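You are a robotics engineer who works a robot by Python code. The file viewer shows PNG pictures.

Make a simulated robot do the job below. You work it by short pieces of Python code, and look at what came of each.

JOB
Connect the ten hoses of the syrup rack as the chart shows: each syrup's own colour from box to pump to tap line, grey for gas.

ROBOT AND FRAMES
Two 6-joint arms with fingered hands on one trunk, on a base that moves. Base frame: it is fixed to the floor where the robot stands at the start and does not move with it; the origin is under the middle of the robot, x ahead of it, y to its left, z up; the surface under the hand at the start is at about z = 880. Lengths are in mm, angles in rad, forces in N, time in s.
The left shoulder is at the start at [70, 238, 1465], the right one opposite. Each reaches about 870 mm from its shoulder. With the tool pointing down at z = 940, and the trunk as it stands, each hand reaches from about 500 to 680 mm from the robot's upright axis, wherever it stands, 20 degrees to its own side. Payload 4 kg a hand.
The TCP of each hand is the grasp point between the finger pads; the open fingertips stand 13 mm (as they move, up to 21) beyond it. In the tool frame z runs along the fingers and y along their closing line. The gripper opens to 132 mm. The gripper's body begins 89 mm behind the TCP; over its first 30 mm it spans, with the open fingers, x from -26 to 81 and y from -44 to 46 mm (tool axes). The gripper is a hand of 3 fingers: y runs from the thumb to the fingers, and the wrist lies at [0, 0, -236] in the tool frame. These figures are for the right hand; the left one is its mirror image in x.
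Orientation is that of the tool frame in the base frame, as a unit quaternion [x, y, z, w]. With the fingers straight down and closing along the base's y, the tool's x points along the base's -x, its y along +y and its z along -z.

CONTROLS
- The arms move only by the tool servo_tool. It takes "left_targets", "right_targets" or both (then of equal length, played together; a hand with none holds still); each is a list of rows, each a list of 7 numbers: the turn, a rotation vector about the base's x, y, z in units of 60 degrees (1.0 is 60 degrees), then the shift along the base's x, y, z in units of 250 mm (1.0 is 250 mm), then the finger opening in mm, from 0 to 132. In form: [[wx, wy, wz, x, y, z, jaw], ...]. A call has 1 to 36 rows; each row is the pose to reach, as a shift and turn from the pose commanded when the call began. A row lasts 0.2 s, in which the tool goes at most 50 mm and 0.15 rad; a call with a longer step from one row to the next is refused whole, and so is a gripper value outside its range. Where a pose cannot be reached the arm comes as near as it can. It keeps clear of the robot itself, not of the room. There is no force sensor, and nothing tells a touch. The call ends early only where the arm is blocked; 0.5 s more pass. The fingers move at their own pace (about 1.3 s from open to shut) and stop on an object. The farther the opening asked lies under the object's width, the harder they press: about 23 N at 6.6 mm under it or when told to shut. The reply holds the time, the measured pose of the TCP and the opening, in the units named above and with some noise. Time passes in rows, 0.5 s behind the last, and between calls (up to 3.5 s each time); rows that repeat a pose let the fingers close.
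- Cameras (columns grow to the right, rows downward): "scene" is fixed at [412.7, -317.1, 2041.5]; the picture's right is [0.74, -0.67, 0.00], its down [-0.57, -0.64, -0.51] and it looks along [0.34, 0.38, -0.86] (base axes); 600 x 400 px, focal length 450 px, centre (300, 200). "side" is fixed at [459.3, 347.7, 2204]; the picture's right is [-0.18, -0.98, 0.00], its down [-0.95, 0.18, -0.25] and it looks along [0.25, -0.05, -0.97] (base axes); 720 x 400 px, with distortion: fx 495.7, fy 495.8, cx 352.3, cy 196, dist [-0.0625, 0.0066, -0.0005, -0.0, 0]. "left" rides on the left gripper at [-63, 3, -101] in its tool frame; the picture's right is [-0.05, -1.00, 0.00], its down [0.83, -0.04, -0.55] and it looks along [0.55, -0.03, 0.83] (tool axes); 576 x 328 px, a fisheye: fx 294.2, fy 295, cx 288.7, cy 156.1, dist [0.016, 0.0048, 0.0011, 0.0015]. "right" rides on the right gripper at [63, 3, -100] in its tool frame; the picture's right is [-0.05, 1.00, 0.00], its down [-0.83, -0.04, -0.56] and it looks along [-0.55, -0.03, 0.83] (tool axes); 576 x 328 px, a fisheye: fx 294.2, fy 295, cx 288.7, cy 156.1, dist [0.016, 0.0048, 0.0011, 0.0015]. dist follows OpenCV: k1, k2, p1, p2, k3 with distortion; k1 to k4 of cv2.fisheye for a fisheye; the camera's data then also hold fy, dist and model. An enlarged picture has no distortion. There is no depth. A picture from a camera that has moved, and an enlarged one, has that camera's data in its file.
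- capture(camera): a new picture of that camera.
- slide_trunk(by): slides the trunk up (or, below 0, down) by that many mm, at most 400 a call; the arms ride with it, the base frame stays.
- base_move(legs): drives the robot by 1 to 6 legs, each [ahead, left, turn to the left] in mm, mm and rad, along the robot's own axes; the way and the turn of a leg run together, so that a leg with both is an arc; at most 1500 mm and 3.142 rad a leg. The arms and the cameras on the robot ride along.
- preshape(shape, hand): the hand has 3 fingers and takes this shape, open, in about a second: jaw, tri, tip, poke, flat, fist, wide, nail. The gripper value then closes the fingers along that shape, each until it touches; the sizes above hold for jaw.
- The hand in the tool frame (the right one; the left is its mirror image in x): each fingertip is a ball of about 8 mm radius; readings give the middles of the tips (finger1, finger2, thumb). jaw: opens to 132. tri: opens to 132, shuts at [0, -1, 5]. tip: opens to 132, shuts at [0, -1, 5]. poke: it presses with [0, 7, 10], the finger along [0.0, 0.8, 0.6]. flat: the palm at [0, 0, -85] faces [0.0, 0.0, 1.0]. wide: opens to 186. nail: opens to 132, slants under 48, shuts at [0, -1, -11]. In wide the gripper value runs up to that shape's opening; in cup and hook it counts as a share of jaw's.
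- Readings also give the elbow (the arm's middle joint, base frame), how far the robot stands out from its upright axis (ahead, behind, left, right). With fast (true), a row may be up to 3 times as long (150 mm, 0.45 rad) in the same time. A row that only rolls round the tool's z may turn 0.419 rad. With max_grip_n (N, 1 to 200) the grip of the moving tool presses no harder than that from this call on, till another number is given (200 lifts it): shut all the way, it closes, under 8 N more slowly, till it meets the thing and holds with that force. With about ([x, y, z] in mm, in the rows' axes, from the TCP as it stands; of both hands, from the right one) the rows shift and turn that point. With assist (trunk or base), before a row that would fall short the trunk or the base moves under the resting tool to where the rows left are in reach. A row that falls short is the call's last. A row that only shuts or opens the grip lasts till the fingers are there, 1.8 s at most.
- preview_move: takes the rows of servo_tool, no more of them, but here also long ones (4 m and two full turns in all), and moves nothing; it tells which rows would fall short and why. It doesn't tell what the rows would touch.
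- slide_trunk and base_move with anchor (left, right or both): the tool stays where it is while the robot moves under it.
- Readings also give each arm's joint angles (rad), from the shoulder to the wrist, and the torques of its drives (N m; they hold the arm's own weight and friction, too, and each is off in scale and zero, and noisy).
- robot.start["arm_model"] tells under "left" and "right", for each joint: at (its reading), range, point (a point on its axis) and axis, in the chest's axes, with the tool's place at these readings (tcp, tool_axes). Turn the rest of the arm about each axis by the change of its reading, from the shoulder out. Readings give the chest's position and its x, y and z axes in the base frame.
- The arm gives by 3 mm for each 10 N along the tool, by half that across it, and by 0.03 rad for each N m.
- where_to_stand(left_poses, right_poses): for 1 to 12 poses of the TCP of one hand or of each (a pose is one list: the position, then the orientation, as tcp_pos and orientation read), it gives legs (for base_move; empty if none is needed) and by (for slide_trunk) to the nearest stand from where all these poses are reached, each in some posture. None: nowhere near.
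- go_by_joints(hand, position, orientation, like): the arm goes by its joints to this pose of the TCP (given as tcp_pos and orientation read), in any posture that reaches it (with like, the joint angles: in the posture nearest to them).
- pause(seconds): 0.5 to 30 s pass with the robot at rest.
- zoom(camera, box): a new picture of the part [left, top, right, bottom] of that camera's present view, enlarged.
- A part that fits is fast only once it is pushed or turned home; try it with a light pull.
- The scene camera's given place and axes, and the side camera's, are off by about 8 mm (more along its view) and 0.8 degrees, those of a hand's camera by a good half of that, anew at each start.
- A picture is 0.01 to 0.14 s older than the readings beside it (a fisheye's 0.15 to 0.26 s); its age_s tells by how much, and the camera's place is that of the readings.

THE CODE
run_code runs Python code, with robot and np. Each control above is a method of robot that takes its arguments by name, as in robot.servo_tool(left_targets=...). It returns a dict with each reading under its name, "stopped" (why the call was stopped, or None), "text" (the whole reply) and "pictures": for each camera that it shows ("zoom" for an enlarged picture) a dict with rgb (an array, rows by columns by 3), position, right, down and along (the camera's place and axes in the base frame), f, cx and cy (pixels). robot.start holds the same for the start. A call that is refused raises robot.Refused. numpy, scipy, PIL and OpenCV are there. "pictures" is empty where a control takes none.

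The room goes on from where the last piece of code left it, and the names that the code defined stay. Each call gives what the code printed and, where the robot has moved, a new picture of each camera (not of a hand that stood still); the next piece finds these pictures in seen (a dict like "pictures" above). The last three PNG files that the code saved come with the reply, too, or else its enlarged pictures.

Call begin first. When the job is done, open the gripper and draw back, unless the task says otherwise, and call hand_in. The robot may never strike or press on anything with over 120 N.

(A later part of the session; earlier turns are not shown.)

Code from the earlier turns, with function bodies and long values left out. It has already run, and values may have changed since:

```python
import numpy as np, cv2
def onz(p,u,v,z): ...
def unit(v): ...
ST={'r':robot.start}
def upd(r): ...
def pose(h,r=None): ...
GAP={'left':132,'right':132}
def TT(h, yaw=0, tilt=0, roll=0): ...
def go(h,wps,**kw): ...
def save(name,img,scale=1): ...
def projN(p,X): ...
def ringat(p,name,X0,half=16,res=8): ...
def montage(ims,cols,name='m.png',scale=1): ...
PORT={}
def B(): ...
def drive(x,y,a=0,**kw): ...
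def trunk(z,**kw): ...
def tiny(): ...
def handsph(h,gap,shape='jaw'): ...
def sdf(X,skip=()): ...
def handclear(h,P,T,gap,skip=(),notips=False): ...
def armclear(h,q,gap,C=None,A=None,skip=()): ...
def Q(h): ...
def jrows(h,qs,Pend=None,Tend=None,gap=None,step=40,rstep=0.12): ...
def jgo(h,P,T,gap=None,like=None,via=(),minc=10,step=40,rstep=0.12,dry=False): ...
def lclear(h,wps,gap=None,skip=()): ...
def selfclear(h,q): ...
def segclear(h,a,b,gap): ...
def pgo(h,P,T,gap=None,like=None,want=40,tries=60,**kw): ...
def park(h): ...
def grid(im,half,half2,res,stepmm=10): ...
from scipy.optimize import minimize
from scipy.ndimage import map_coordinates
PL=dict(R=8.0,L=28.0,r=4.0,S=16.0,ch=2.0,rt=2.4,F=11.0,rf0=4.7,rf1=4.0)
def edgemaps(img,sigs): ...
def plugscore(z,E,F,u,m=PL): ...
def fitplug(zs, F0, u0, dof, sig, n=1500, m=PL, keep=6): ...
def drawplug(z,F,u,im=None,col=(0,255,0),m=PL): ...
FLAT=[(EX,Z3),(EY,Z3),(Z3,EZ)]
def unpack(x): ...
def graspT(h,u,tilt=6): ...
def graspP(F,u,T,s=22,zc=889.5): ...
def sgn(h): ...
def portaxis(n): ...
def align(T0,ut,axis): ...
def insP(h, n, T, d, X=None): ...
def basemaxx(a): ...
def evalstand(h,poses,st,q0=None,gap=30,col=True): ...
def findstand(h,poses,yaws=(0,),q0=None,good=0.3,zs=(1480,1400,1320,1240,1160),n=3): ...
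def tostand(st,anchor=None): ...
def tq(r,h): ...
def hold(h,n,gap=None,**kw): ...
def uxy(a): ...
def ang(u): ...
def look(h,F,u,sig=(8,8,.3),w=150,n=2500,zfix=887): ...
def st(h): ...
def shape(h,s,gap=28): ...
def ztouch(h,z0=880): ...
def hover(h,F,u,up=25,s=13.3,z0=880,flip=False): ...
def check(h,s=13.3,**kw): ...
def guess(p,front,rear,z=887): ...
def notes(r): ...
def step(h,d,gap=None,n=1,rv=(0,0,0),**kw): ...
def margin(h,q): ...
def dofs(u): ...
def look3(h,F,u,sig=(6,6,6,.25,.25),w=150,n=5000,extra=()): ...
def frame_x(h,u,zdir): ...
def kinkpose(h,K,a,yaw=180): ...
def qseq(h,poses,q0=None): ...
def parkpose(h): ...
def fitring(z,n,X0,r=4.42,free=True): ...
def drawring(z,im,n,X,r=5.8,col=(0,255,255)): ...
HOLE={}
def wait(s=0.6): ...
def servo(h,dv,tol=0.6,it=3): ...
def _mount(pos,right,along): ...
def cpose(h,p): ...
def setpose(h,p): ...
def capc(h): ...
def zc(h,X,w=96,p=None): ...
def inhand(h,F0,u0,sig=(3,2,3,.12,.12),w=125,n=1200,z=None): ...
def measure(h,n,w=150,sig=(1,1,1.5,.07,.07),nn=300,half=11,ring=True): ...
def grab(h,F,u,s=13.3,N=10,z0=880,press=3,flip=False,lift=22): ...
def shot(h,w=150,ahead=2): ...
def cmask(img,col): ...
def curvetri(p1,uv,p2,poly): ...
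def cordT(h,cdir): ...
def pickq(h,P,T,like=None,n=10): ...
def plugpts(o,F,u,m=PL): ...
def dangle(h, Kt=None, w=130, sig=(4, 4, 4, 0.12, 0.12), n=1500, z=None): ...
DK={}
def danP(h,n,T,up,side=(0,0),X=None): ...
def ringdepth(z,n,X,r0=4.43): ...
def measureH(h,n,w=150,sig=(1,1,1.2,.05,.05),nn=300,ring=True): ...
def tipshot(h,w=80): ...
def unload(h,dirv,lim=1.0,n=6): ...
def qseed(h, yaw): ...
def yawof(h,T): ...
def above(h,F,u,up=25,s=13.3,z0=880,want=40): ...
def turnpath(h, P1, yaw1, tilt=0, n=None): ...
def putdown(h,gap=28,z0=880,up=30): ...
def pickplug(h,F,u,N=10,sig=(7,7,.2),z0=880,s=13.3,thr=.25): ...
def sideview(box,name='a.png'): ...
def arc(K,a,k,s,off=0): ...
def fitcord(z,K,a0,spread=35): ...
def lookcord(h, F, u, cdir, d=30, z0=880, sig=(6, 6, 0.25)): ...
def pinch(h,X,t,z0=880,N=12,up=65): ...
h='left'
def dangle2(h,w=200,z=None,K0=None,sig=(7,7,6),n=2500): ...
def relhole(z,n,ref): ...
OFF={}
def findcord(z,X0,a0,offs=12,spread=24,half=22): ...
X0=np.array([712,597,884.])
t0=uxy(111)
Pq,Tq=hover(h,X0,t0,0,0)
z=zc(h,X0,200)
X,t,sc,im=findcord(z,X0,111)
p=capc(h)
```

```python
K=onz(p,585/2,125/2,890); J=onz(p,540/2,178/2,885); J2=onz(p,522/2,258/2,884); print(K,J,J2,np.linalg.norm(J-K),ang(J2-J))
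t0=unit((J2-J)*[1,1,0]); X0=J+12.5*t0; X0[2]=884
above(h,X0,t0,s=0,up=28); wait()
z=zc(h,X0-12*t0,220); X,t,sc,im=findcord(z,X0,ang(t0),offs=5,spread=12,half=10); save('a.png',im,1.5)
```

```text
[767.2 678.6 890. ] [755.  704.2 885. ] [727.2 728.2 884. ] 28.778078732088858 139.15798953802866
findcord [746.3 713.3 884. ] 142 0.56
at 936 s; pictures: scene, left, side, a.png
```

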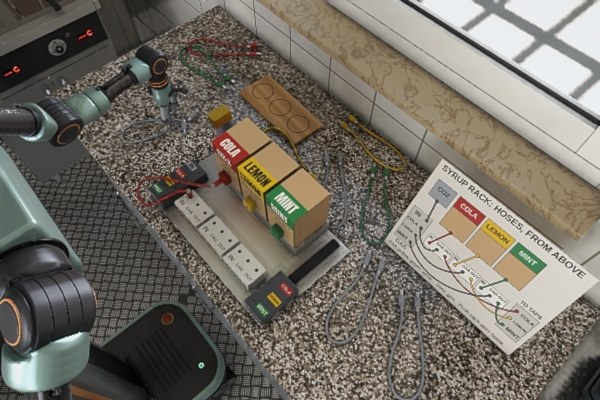

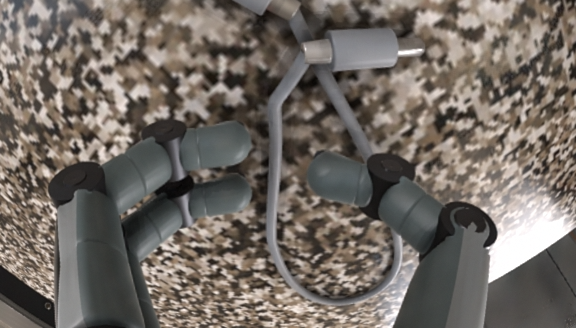

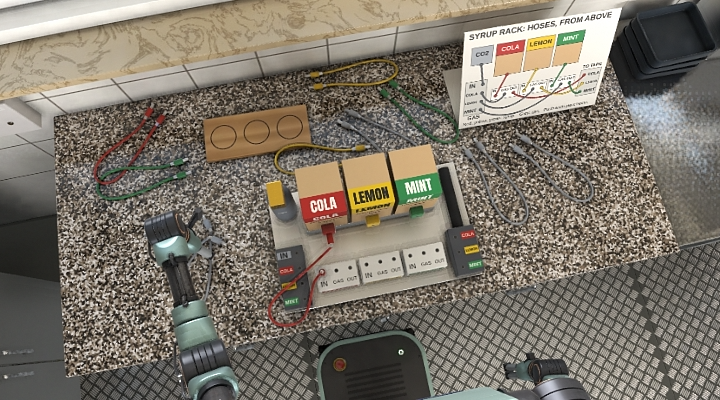

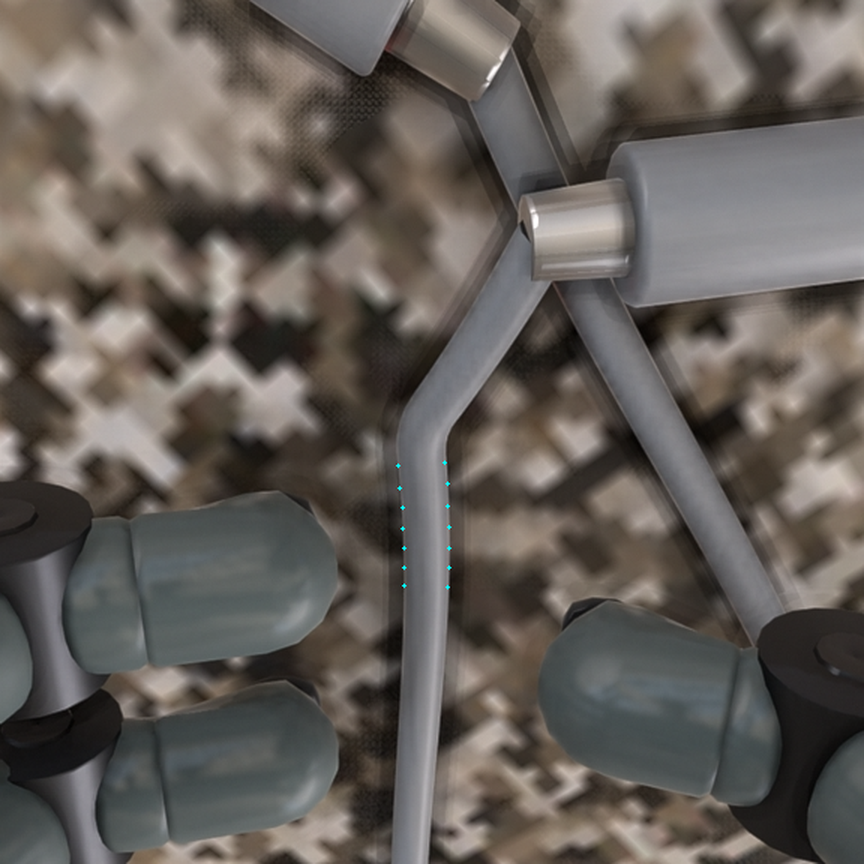

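```python
J=onz(z,422/1.5,425/1.5,884.5); K=onz(z,548/1.5,232/1.5,890); print(J,K,np.linalg.norm(J-K),(X-J)@t)
Xp=X+t*(14-(X-J)@t)
z=pinch(h,Xp,t,up=80)
tip,u,s,im,z=dangle2(h,K0=[-36,-14,-3],z=z)
save('a.png',im,1.5); print(ST['r']['left_fingertips'])
```

```text
[758.5 703.9 884.5] [768.7 678.2 890. ] 28.155201520562976 15.426560369339334
grab: down [748.5 711.6 876.6] want [747.4 712.4 877. ] gap 0.0 0.0 [[-12.1, 2.8, -10.8], [12.4, 3.7, -11.3], [0.0, -12.1, -12.8]]
dangle K [-32.5 -24.3   0.4] tip [760.5 675.1 925.6] lean [ 1.8 -1.3] 0.291 | if upright [759.1 676.1 925.6] 0.203
[[-12.1, 2.8, -10.8], [12.4, 3.7, -11.3], [0.0, -12.1, -12.8]]
at 946 s; pictures: scene, left, side, a.png
```

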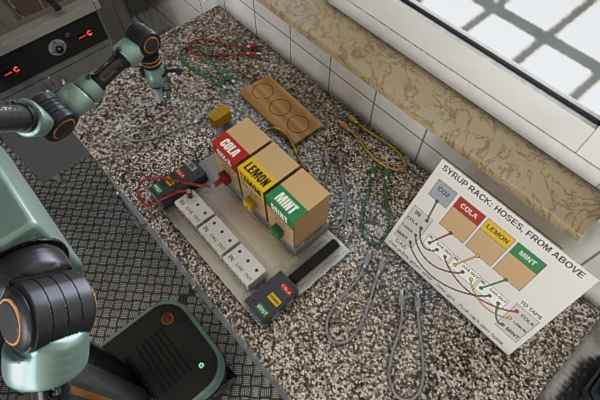

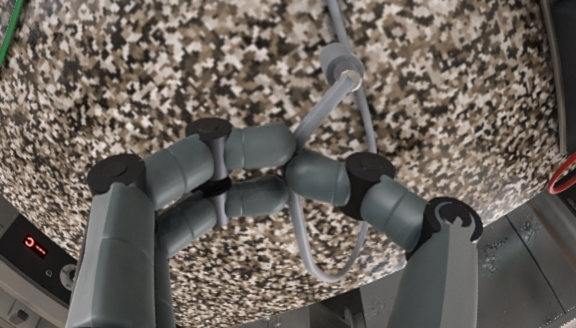

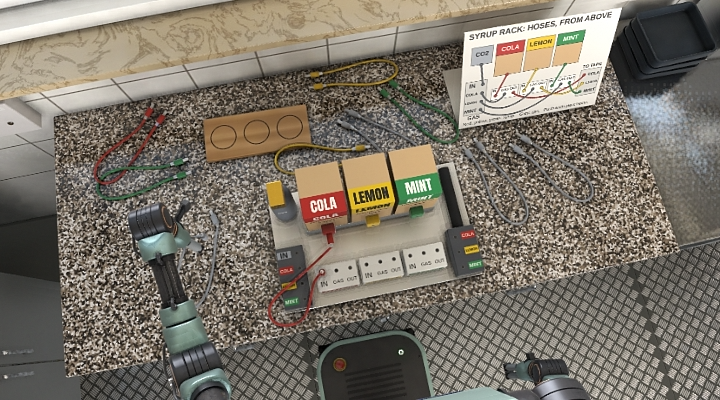

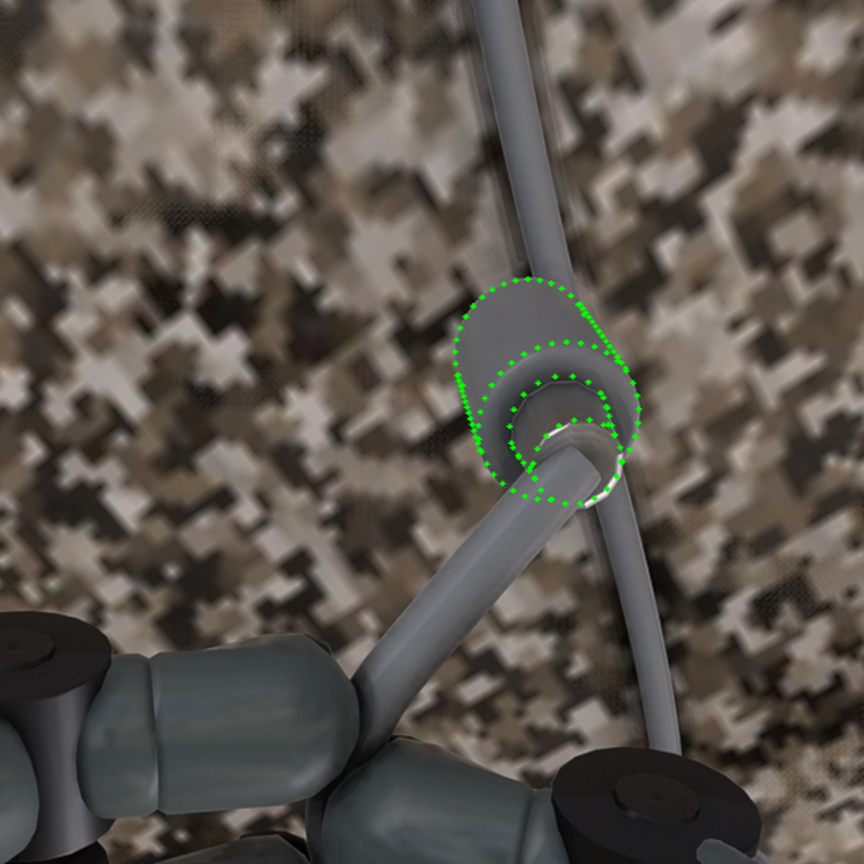

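```python
T=TT(h,165,0); P=danP(h,'gI',T,12,side=(0,22)); P2=danP(h,'gI',T,12); print(P,P2, handclear(h,P2,T,0), handclear(h,P2-[0,0,22],T,30))
for bx,by in ((200,150),(150,150),(200,100)):
    m,qs=evalstand(h,[(P+[0,0,30],T),(P2-[0,0,22],T)],[bx,by,0,1480],qseed(h,165)); print(bx,by,round(m,2),None if qs is None else np.round(qs[1],2))
trunk(1480)
go(h,[([690,720,1030],TT(h,150,0))],step=25)
drive(199,140,0)
go(h,[(P+[0,0,25],T),(P,T)],step=15,rstep=.06); wait(1.5)
tip,u,s,im,z=dangle2(h,sig=(4,4,4),n=1200)
Xa,sa,ra,_=ringat(z,'gI',PORT['gI'],11); Xf,rf,sf=fitring(z,'gI',Xa); drawring(z,im,'gI',Xf); print(Xf,rf,sf,Xf-tip)
save('a.png',im); print(ST['r']['left_fingertips'])
```

```text
[651.4 502.7 995.7] [651.4 480.7 995.7] (31.1, 'co2', [-63.0, 3.0, -105.0]) (30.2, 'gas', [-0.0, -23.0, 4.0])
200 150 0.13 [ 0.1  0.3  0.   1.6  0.3 -1.8  1.3]
150 150 0.16 [ 0.3  0.2  0.   1.4  0.2 -1.7  1.3]
200 100 0.2 [ 0.1  0.4  0.   1.6  0.4 -1.7  1.3]
base [195.5, 137.4, 0.003] None
dangle K [-34.1 -18.3   3.2] tip [680.7 478.5 941.2] lean [ 0.  -0.3] 0.365 | if upright [680.6 478.6 941.6] 0.332
[677.  448.5 931.3] 4.435271277533996 0.6970392391243007 [ -3.6 -29.9  -9.9]
[[-12.1, 2.8, -10.8], [12.4, 3.7, -11.3], [0.0, -10.1, -11.8]]
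at 957 s; pictures: scene, right, left, side, a.png
```

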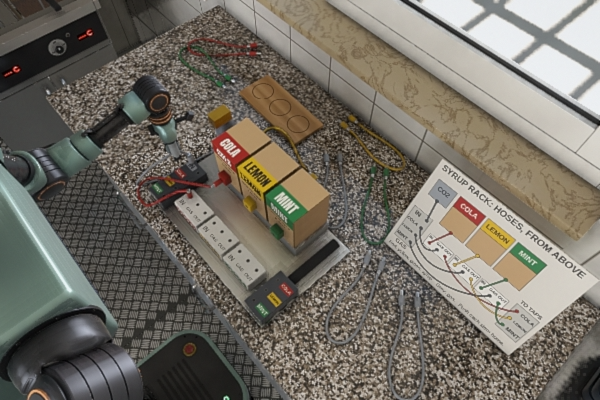

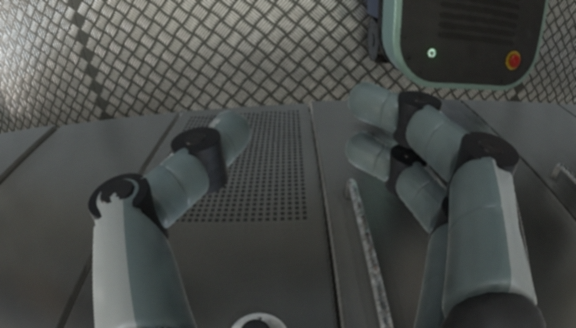

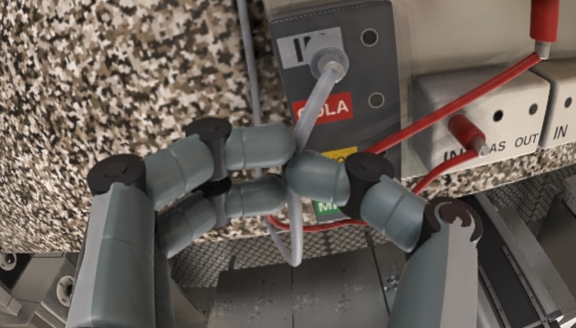

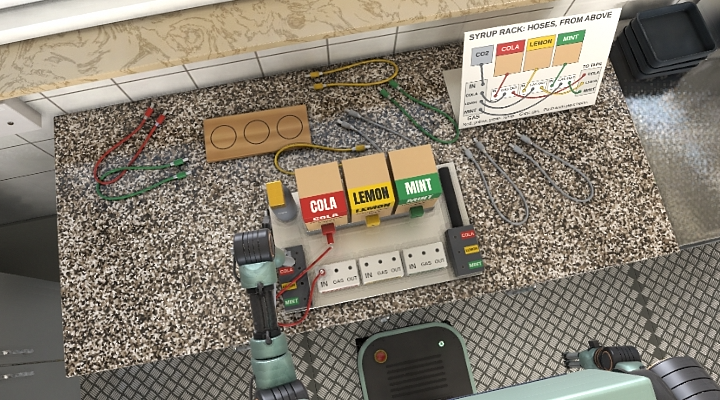

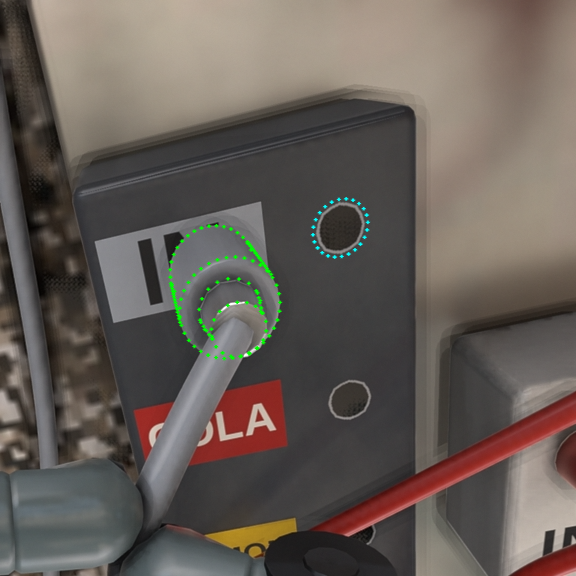

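```python
Xa,_,_,_=ringat(z,'gC',PORT['gC'],9); OFF[('gI','gC')]=Xf-fitring(z,'gC',Xa)[0]; print(OFF)
step(h,Xf-tip+[0,0,5],n=10); wait(1.5)
tip2,u2,s2,im2,z2=dangle2(h,sig=(3,3,3),n=700)
Hh,sf=relhole(z2,'gI','gC'); print('hole-tip',Hh-tip2,sf); drawring(z2,im2,'gI',Hh,r=4.45)
save('a.png',im2); print(ST['r']['left_fingertips'])
```

```text
{('gI', 'gC'): array([40.3,  0.7,  0.4])}
dangle K [-34.3 -16.8   4.1] tip [678.3 450.4 934.6] lean [0.1 0.6] 0.472 | if upright [678.4 450.1 935.2] 0.454
hole-tip [-0.9 -1.9 -3.3] 0.6164364074636123
[[-12.1, 2.8, -10.8], [12.4, 3.7, -11.3], [0.0, -10.1, -11.8]]
at 962 s; pictures: scene, left, side, a.png
```

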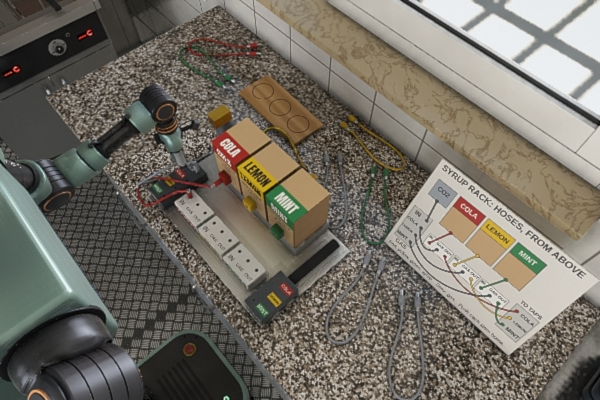

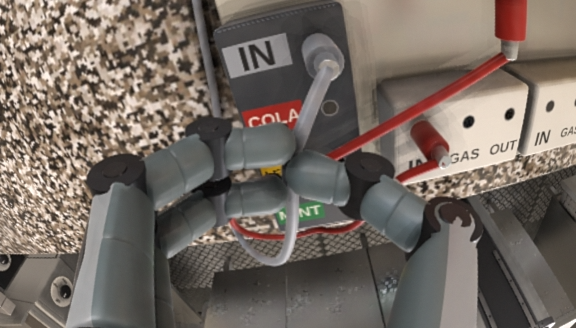

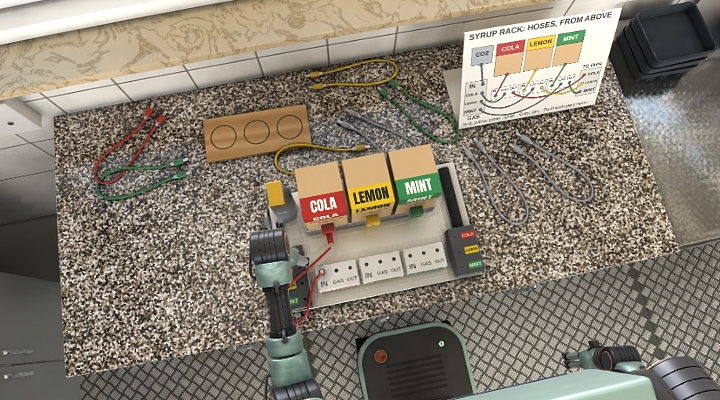

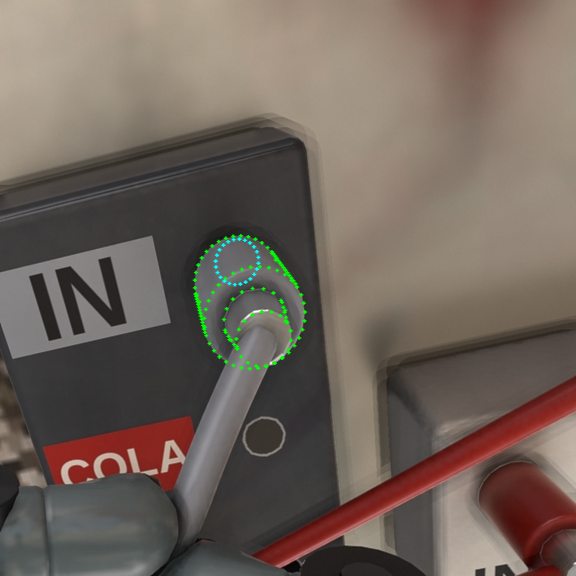

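```python
step(h,[-0.9,-1.8,0],n=2); step(h,[0,0,-10],n=7); wait(0.5)
tip3,u3,s3,im3,z3=dangle2(h,sig=(3,3,3),n=800)
Hh,sf=relhole(z3,'gI','gC'); print('hole-tip',Hh-tip3,sf); drawring(z3,im3,'gI',Hh,r=4.45)
save('a.png',im3); print(ST['r']['left_fingertips'])
```

```text
dangle K [-34.9 -20.4   0.4] tip [678.  449.1 927.7] lean [2.9 4.6] 0.399 | if upright [676.9 447.5 925.8] 0.203
hole-tip [ 0.  -0.   3.7] 0.4579164114827849
[[-12.1, 2.8, -10.8], [12.4, 3.7, -11.3], [0.0, -10.1, -11.8]]
at 965 s; pictures: scene, left, side, a.png
```

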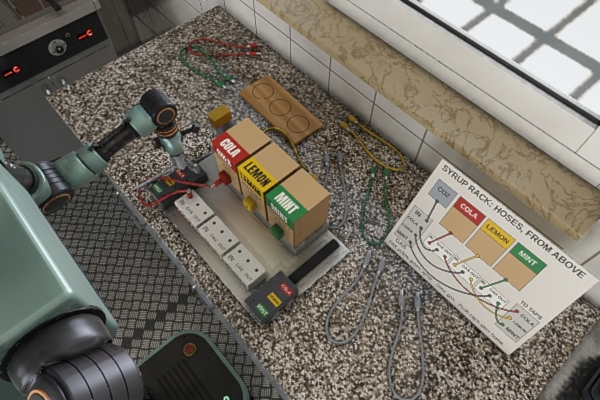

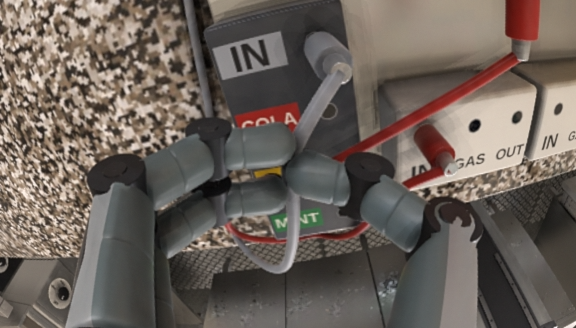

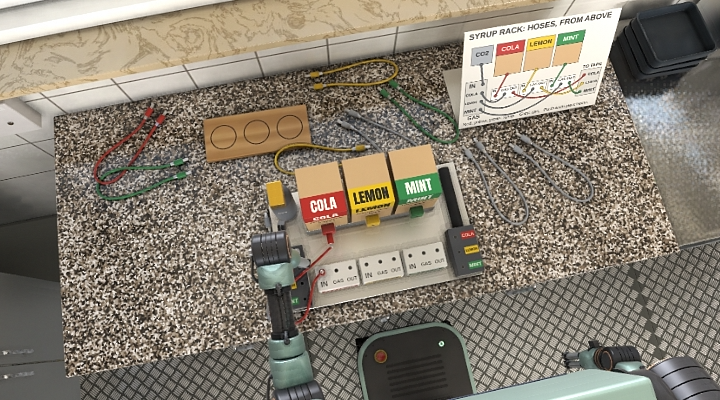

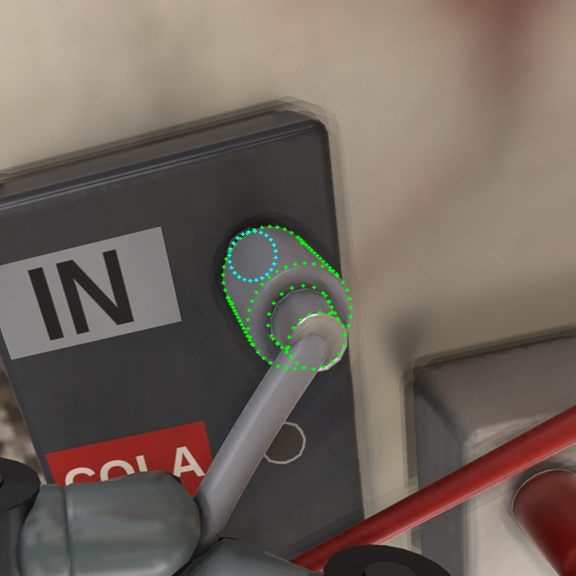

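```python
step(h,[3,5,0],n=4); step(h,[0,0,-4],n=3); wait(0.5)
tip3,u3,s3,im3,z3=dangle2(h,sig=(3,3,3),n=800)
Hh,sf=relhole(z3,'gI','gC'); print('hole-tip',Hh-tip3,sf); drawring(z3,im3,'gI',Hh,r=4.45)
save('a.png',im3); print(ST['r']['left_fingertips'])
```

```text
dangle K [-35.  -22.4  -3.3] tip [677.3 448.1 928.6] lean [-1.3  1.5] 0.415 | if upright [677.6 447.3 927.3] 0.265
hole-tip [-0.2 -0.3  2.7] 0.6016775765372131
[[-12.1, 2.8, -10.8], [12.4, 3.7, -11.3], [0.0, -10.1, -11.8]]
at 968 s; pictures: scene, left, side, a.png
```

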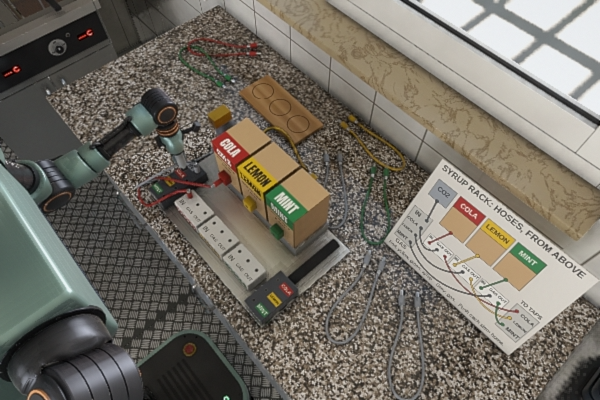

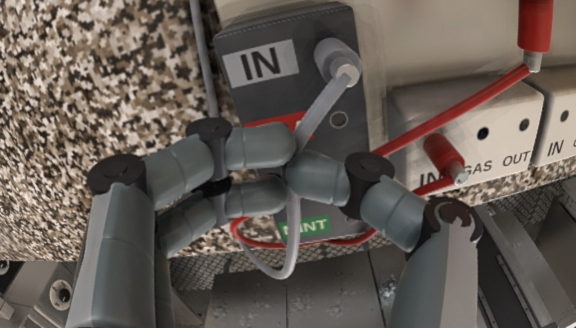

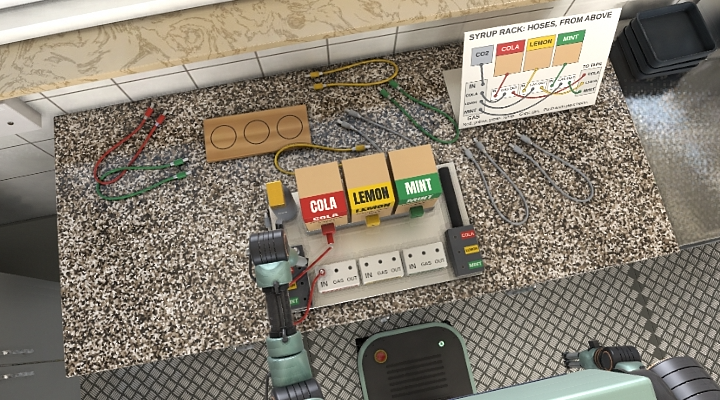

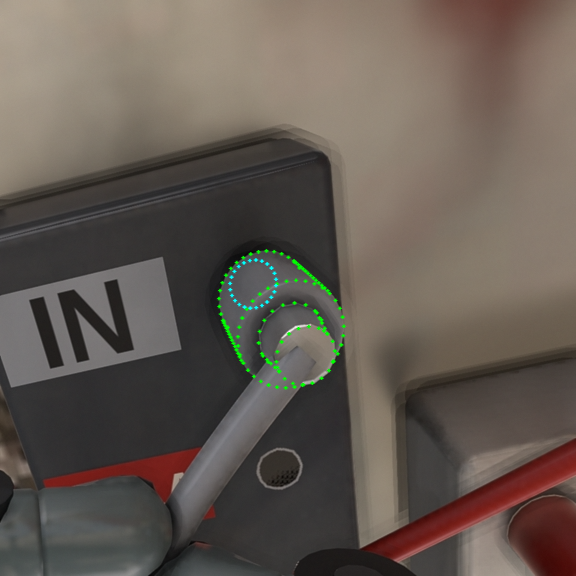

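```python
ims=[]
for d in ([0,5,0],[0,5,0],[0,5,0]):
    step(h,d,n=4); wait(0.5)
    tip3,u3,s3,im3,z3=dangle2(h,sig=(3,3,3),n=500)
    Hh,sf=relhole(z3,'gI','gC'); print('hole-tip',Hh-tip3,sf); drawring(z3,im3,'gI',Hh,r=4.45); ims.append(im3[120:460,120:460])
    if np.degrees(np.linalg.norm(u3[:2]))>9: break
montage(ims,3,'a.png')
```

```text
dangle K [-34.8 -22.3  -3.8] tip [677.2 448.1 928.3] lean [-0.7 -3.7] 0.466 | if upright [678.  450.7 928.6] 0.244
hole-tip [-0.  -0.3  3.1] 0.6194296543555108
dangle K [-34.8 -22.8  -5.3] tip [677.7 449.2 929.4] lean [-1.  -8.3] 0.411 | if upright [678.3 454.9 928.1] 0.175
hole-tip [0.1 0.1 2. ] 0.6591968068044127
dangle K [-34.4 -23.4  -4.7] tip [677.8 449.9 930.2] lean [  0.9 -12.5] 0.307 | if upright [677.4 458.9 929.7] 0.168
hole-tip [-0.5 -0.4  1.1] 0.6103938331293545
at 973 s; pictures: scene, left, side, a.png
```

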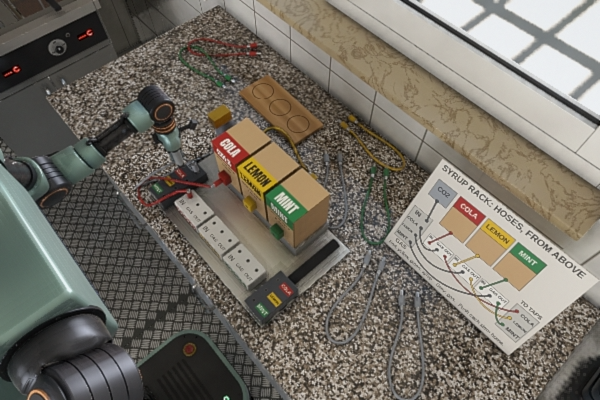

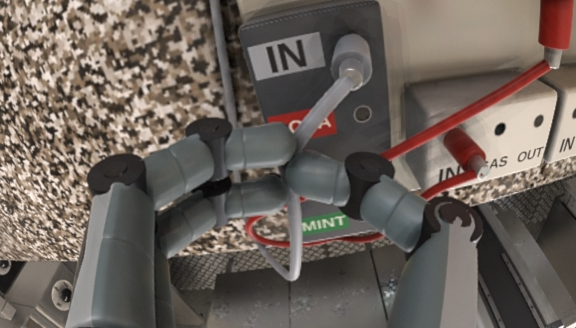

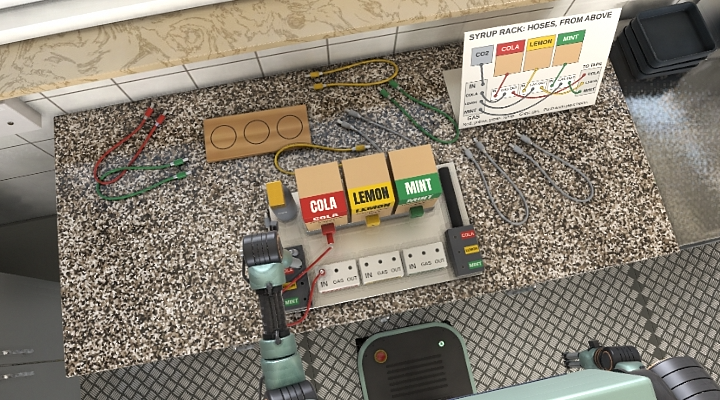

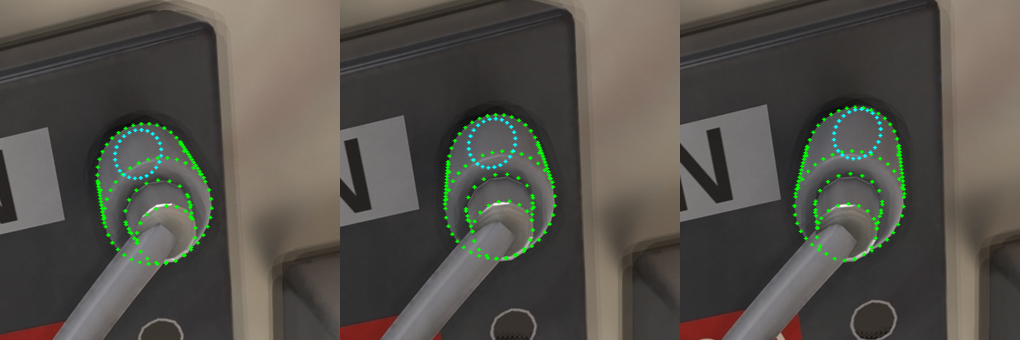

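```python
def plugin(h,n,ref,sig=(3,3,3),nn=500):
    tip,u,s,im,z=dangle2(h,sig=sig,n=nn)
    Hh,sf=relhole(z,n,ref); K=tip-(PL['S']+PL['L']+PL['F'])*u
    print('  hole-tip',Hh-tip,'K-hole',K-Hh,round(sf,2)); drawring(z,im,n,Hh,r=4.45); return Hh-tip,K-Hh,im,z
def stir(h,r=2.0,dz=0,turns=2,n=12):
    rows=[]
    for i in range(1,turns*n+1):
        a=2*np.pi*i/n; rr=r*np.sin(np.pi*i/(turns*n)); d=np.array([rr*np.cos(a),rr*np.sin(a),dz*i/(turns*n)])
        rows.append([0,0,0,*map(float,d/250),GAP[h]])
    return upd(robot.servo_tool(**{h+'_targets':rows}))
step(h,[0,-12.5,0],n=10); wait(.5)
e,k,im1,_=plugin(h,'gI','gC',sig=(4,4,3),nn=900)
step(h,[-k[0],-k[1],0],n=2); stir(h,2.5,-4,3); wait(.5)
e,k,im2,_=plugin(h,'gI','gC')
montage([im1,im2],2,'a.png',.7); print(ST['r']['left_fingertips'])
```

```text
dangle K [-35.1 -22.   -3.1] tip [676.6 448.5 928.3] lean [-1.5 -1. ] 0.426 | if upright [676.6 448.6 925.4] 0.335
  hole-tip [-0.2 -0.1  3.1] K-hole [ 1.6  1.  48.9] 0.62
dangle K [-33.3 -25.8  -4.9] tip [676.6 449.3 925.1] lean [2.9 4.1] 0.353 | if upright [675.2 447.3 921.8] 0.231
  hole-tip [ 0.7 -0.   6.2] K-hole [-3.3 -3.7 45.6] 0.59
[[-12.5, 2.1, -11.5], [12.4, 3.7, -11.3], [0.0, -10.1, -11.8]]
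at 985 s; pictures: scene, left, side, a.png
```

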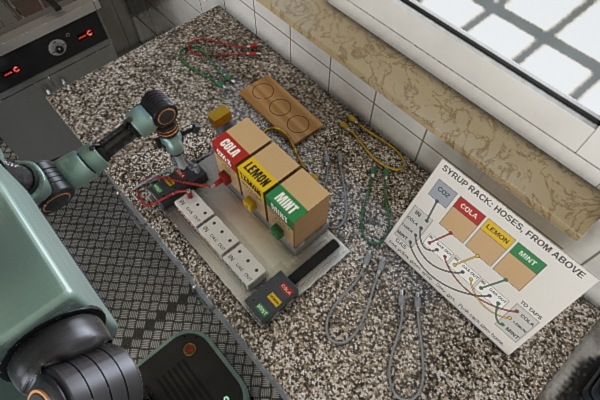

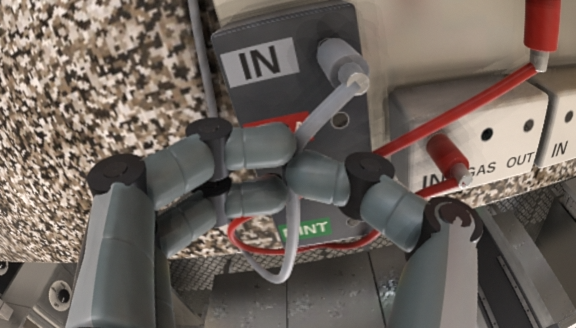

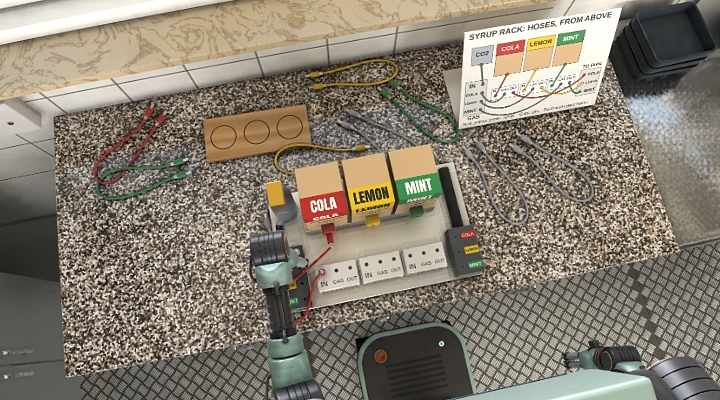

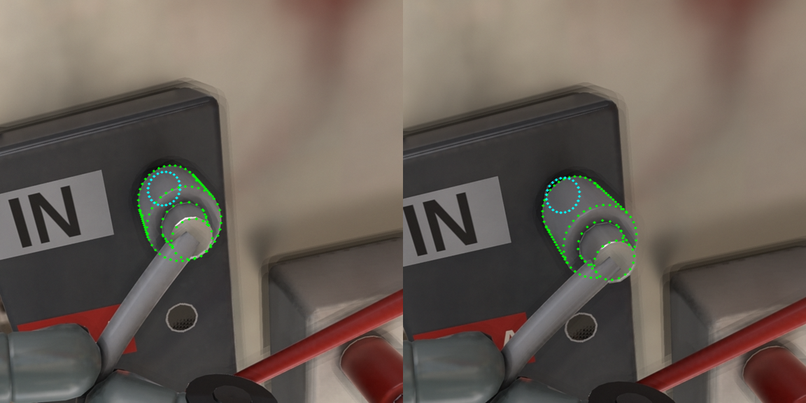

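```python
step(h,[-k[0],-k[1],0],n=3); stir(h,2.5,-3,3); wait(.5)
e,k,im1,_=plugin(h,'gI','gC')
step(h,[0,12,0],n=8); wait(.5)
e2,k2,im2,_=plugin(h,'gI','gC',sig=(4,4,3),nn=900)
montage([im1,im2],2,'a.png',.7); print(ST['r']['left_fingertips'])
```

```text
dangle K [-33.9 -25.6 -10.8] tip [677.1 449.4 926.7] lean [ 0.4 -0.1] 0.425 | if upright [676.8 449.4 926.4] 0.384
  hole-tip [ 0.8 -0.1  4.7] K-hole [-1.1  0.2 47.3] 0.65
dangle K [-32.9 -27.  -11.7] tip [677.6 449.6 930.4] lean [  0.7 -11.5] 0.276 | if upright [679.2 458.6 931.5] 0.125
  hole-tip [-0.4 -0.1  0.9] K-hole [-0.2 10.6 50. ] 0.69
[[-12.5, 2.1, -11.5], [12.4, 3.7, -11.3], [0.0, -10.1, -11.8]]
at 996 s; pictures: scene, left, side, a.png
```

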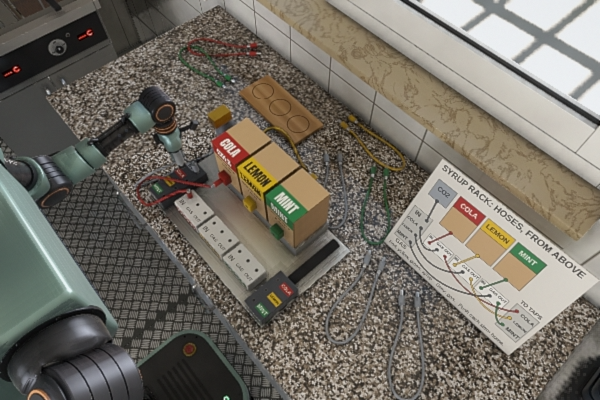

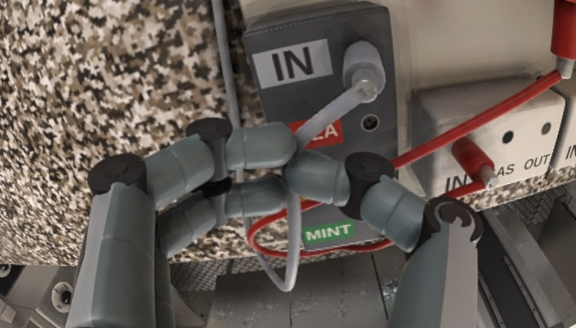

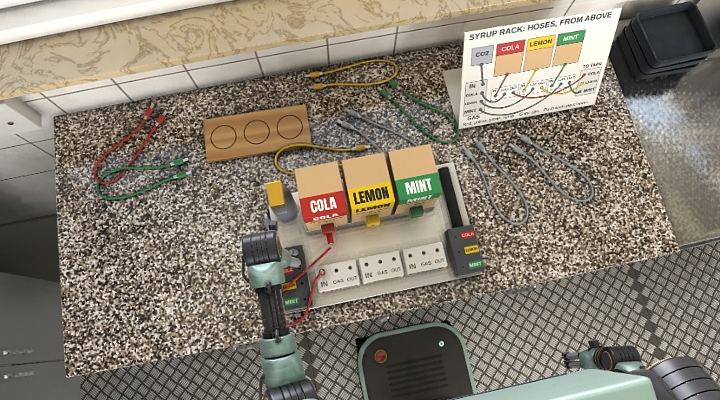

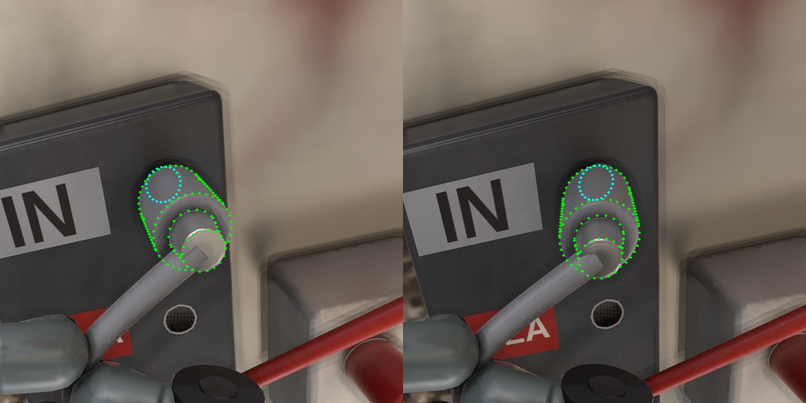

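```python
def plugin(h,n,ref=None,u0=(0,0,-1),sig=(1,1,2.5,.12,.12),nn=900,w=170,dep=4):
    P,T=pose(h); z=zc(h,PORT[n]+[0,0,25],w); P,T=z['tool']
    Hh,sf=relhole(z,n,ref) if ref else (HOLE.get(n,PORT[n]),0)
    u0=unit(u0); F,u,s=fitplug(z,Hh+(dep-16)*u0,u0,dofs(u0),sig,n=nn,keep=6)
    tip=F+16*u; K=F-(PL['L']+PL['F'])*u; DK[h]=T.T@(K-P); im=drawplug(z,F,u); drawring(z,im,n,Hh,r=4.45)
    print('plugin: hole-tip',Hh-tip,'K-hole',K-Hh,'lean',np.degrees(np.arcsin(u[:2])),s,'ring',round(sf,2),'DK',DK[h]); return Hh-tip,K-Hh,u,im,z
ims=[]; u=np.array([0,-.2,-1])
for i in range(3):
    step(h,[0,4,0],n=4); wait(.5)
    e,k,u,im,z=plugin(h,'gI','gC',u0=u); ims.append(im[100:480,100:480])
    if abs(e[1])>3: break
montage(ims,3,'a.png')
```

```text
plugin: hole-tip [-0.2  0.5  3. ] K-hole [-2.5 13.9 46.9] lean [  3. -16.] 0.389 ring 0.72 DK [-30.9 -28.6  -9.2]
plugin: hole-tip [-2.5  7.   5.7] K-hole [-3.2 20.6 38. ] lean [  6.2 -32.1] 0.061 ring 0.71 DK [-30.4 -27.4  -0.2]
at 1000 s; pictures: scene, left, side, a.png
```

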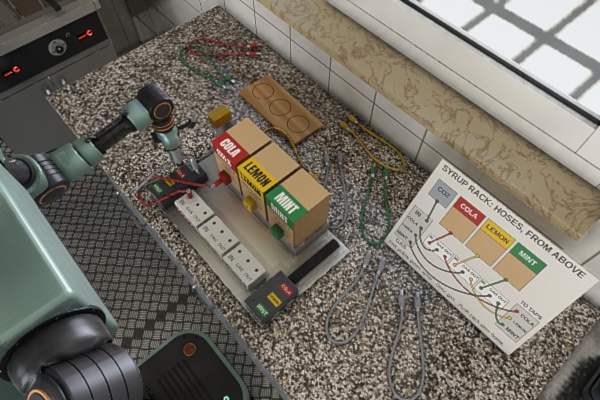

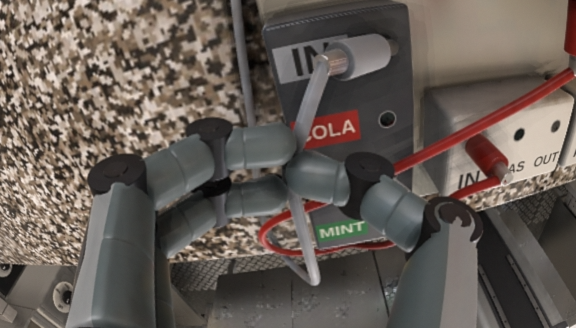

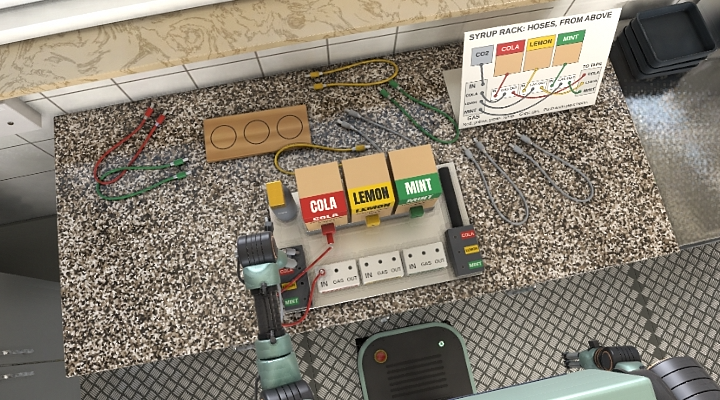

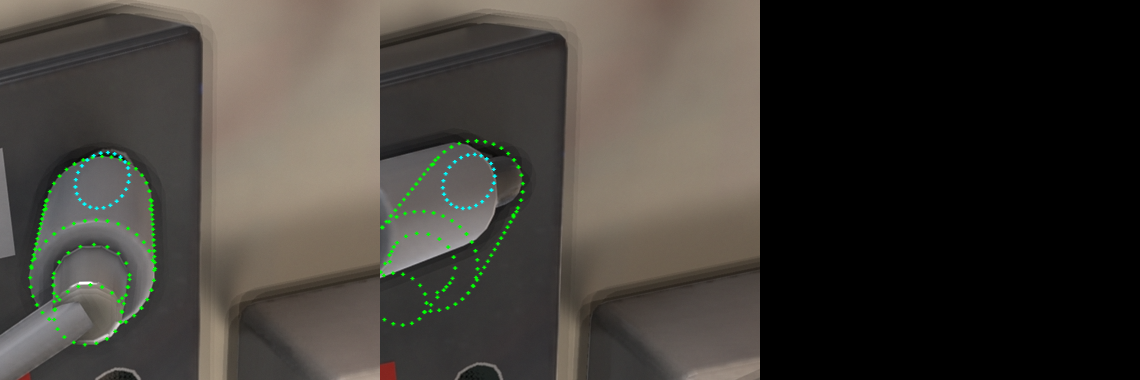

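```python
step(h,[0,0,45],n=5); wait(.5)
P0,T0=pose(h); go(h,[([660,540,1020],TT(h,165,0))],step=20)
drive(200,290,0); trunk(1420)
P0,T0=pose(h); print(P0)
d=uxy(128); P1=np.array([665,690,940.])
go(h,[(P1,TT(h,165,0)),(P1+d*25-[0,0,14],TT(h,165,0)),(P1+d*55-[0,0,38],TT(h,165,0)),(P1+d*75-[0,0,58],TT(h,165,0))],step=12)
putdown(h,gap=20,up=50)
P0,T0=pose(h); go(h,[([P0[0]+25,P0[1]-30,980],TT(h,140,0))]); wait()
p=capc(h); save('a.png',p['rgb'],2)
```

```text
base [197.2, 283.6, 0.009] None
[664.4 687.9 960.8]
at 1016 s; pictures: scene, right, left, side, a.png
```

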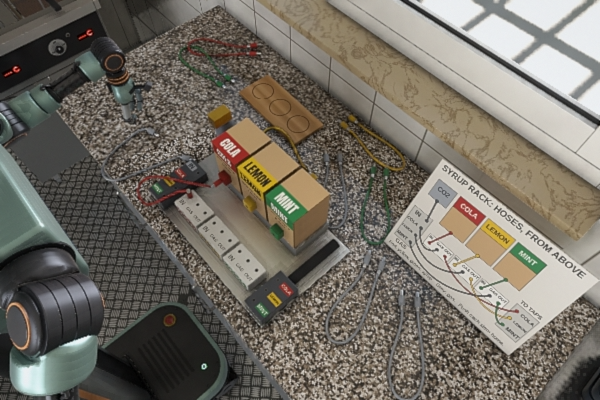

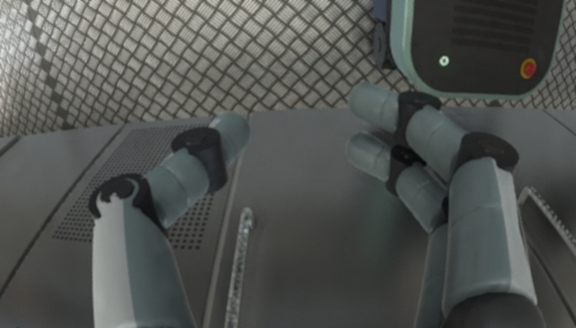

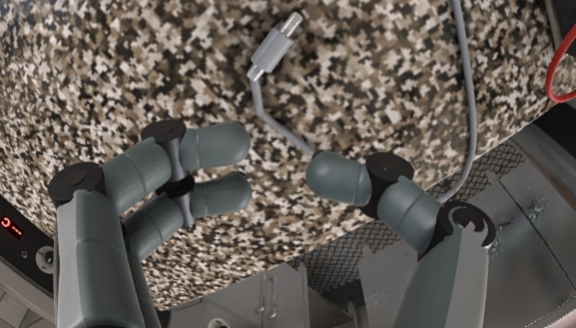

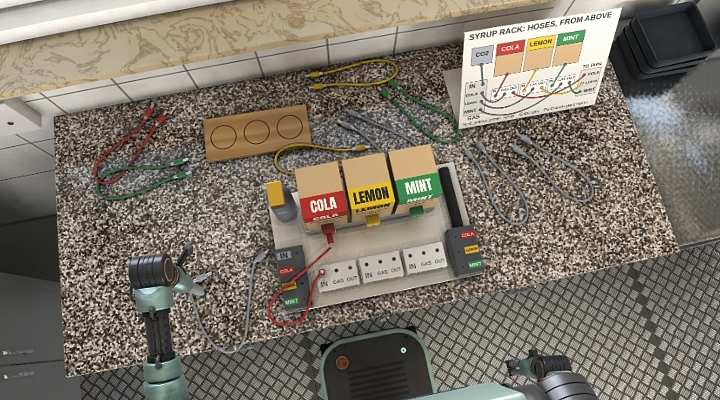

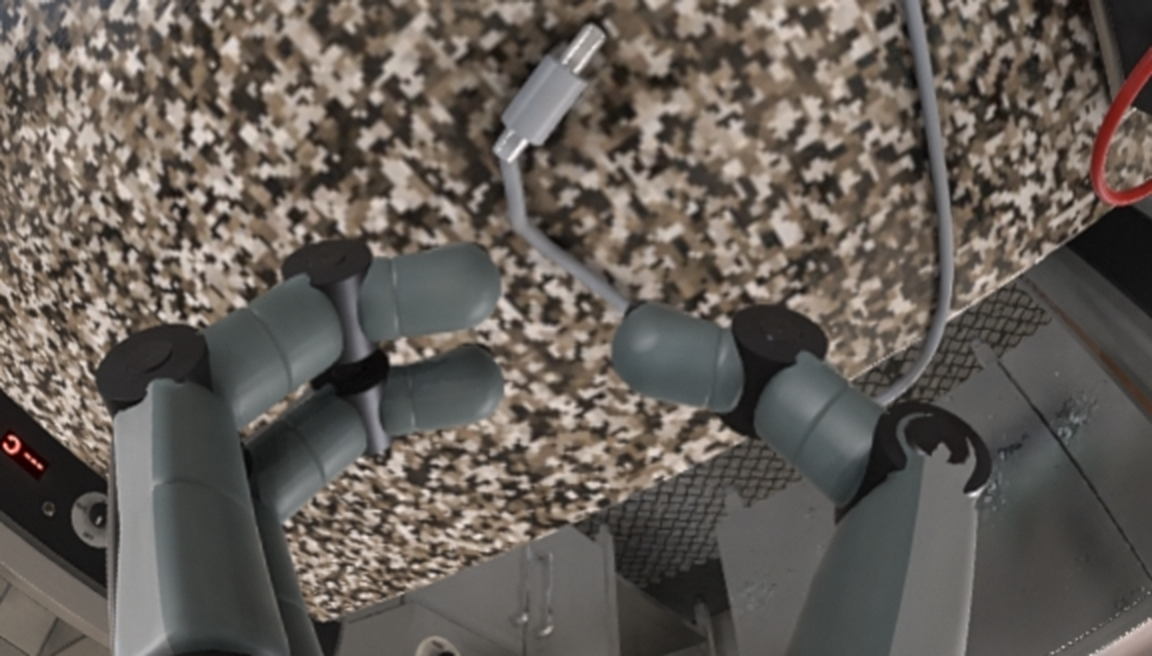

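```python
def fitseg(z,K,a0,spread=35,drop=0.13):
    ppm=z['f']/((K-z['position'])@z['along']); Es=edgemaps(z['rgb'],[.5*ppm,.8]); s=np.arange(5,25,1.)
    def pts(x,off):
        t=np.array([np.cos(x[0]),np.sin(x[0]),-drop]); X=K+x[1]*np.array([-t[1],t[0],0])+s[:,None]*t
        n=np.cross(X-z['position'],t); n/=np.linalg.norm(n,axis=1)[:,None]; return X+off*n,t
    def f(x,E):
        v=[]
        for off in (-2.95,2.95):
            X,t=pts(x,off); p=projN(z,X); b=projN(z,X+.3*t)-p; th=np.arctan2(b[:,0],-b[:,1]); co=[p[:,1]-.5,p[:,0]-.5]
            v.append(np.mean(map_coordinates(E[0],co,order=1)*np.cos(2*th)+map_coordinates(E[1],co,order=1)*np.sin(2*th)))
        return -(min(v)+np.mean(v))/2
    G=[np.array([np.radians(a0+da),o]) for da in np.arange(-spread,spread+1,2.) for o in (-1,0,1)]
    G.sort(key=lambda x:f(x,Es[0])); out=[]
    for x in G[:4]:
        for E in Es: r=minimize(f,x,args=(E,),method='Nelder-Mead',options=dict(initial_simplex=np.vstack([x,x+np.diag([.02,.5])]))); x=r.x
        out.append((r.fun,x))
    v,x=min(out,key=lambda t:t[0]); t=uxy(np.degrees(x[0]))
    return K+x[1]*np.array([-t[1],t[0],0]),t,-v,np.vstack([pts(x,o)[0][::2] for o in (-2.95,2.95)])
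def lookseg(h,F,u,cdir,d=16,z0=880,sig=(6,6,.25),move=True,up=28):
    LL=PL['L']+PL['F']; K=np.array(F)-LL*np.array(u); K[2]=z0+8
    if move: above(h,K+d*cdir,cdir,s=0,z0=z0,up=up); wait()
    z=zc(h,K+14*np.array(u),215); F=np.array(F,float); F[2]=z0+8
    F,u,s=fitplug(z,F,u,FLAT,sig,n=2000,keep=5); K=F-LL*u
    Kk,t,sc,pp=fitseg(z,K,ang(cdir)); im=drawplug(z,F,u)
    for p in projN(z,pp): cv2.circle(im,(int(p[0]),int(p[1])),1,(0,255,255),-1)
    X=Kk+d*t; print('seg: F',F,round(ang(u)),s,'pinch',X,round(ang(t)),round(sc,2),'bend',round((ang(-u)-ang(t)+180)%360-180))
    return X,t,min(s,sc),im,F,u
F0,u0=guess(p,(566/2,72/2),(528/2,128/2),888); cd=unit((onz(p,520/2,222/2,884)-onz(p,510/2,158/2,888))*[1,1,0]); print(F0,ang(u0),ang(cd),PL)
X,t,sc,im,F,u=lookseg(h,F0,u0,cd); save('a.png',im,1.3)
```

```text
[668.  699.8 888. ] -71.00121191482854 147.52950961932365 {'R': 7.9, 'L': 25.6, 'r': 3.95, 'S': 16.0, 'ch': 1.972, 'rt': 2.3664, 'F': 10.4, 'rf0': 4.8, 'rf1': 3.95}
seg: F [668.5 699.7 888. ] -73 0.498 pinch [643.9 741.6 888. ] 147 0.56 bend -40
at 1018 s; pictures: scene, left, side, a.png
```

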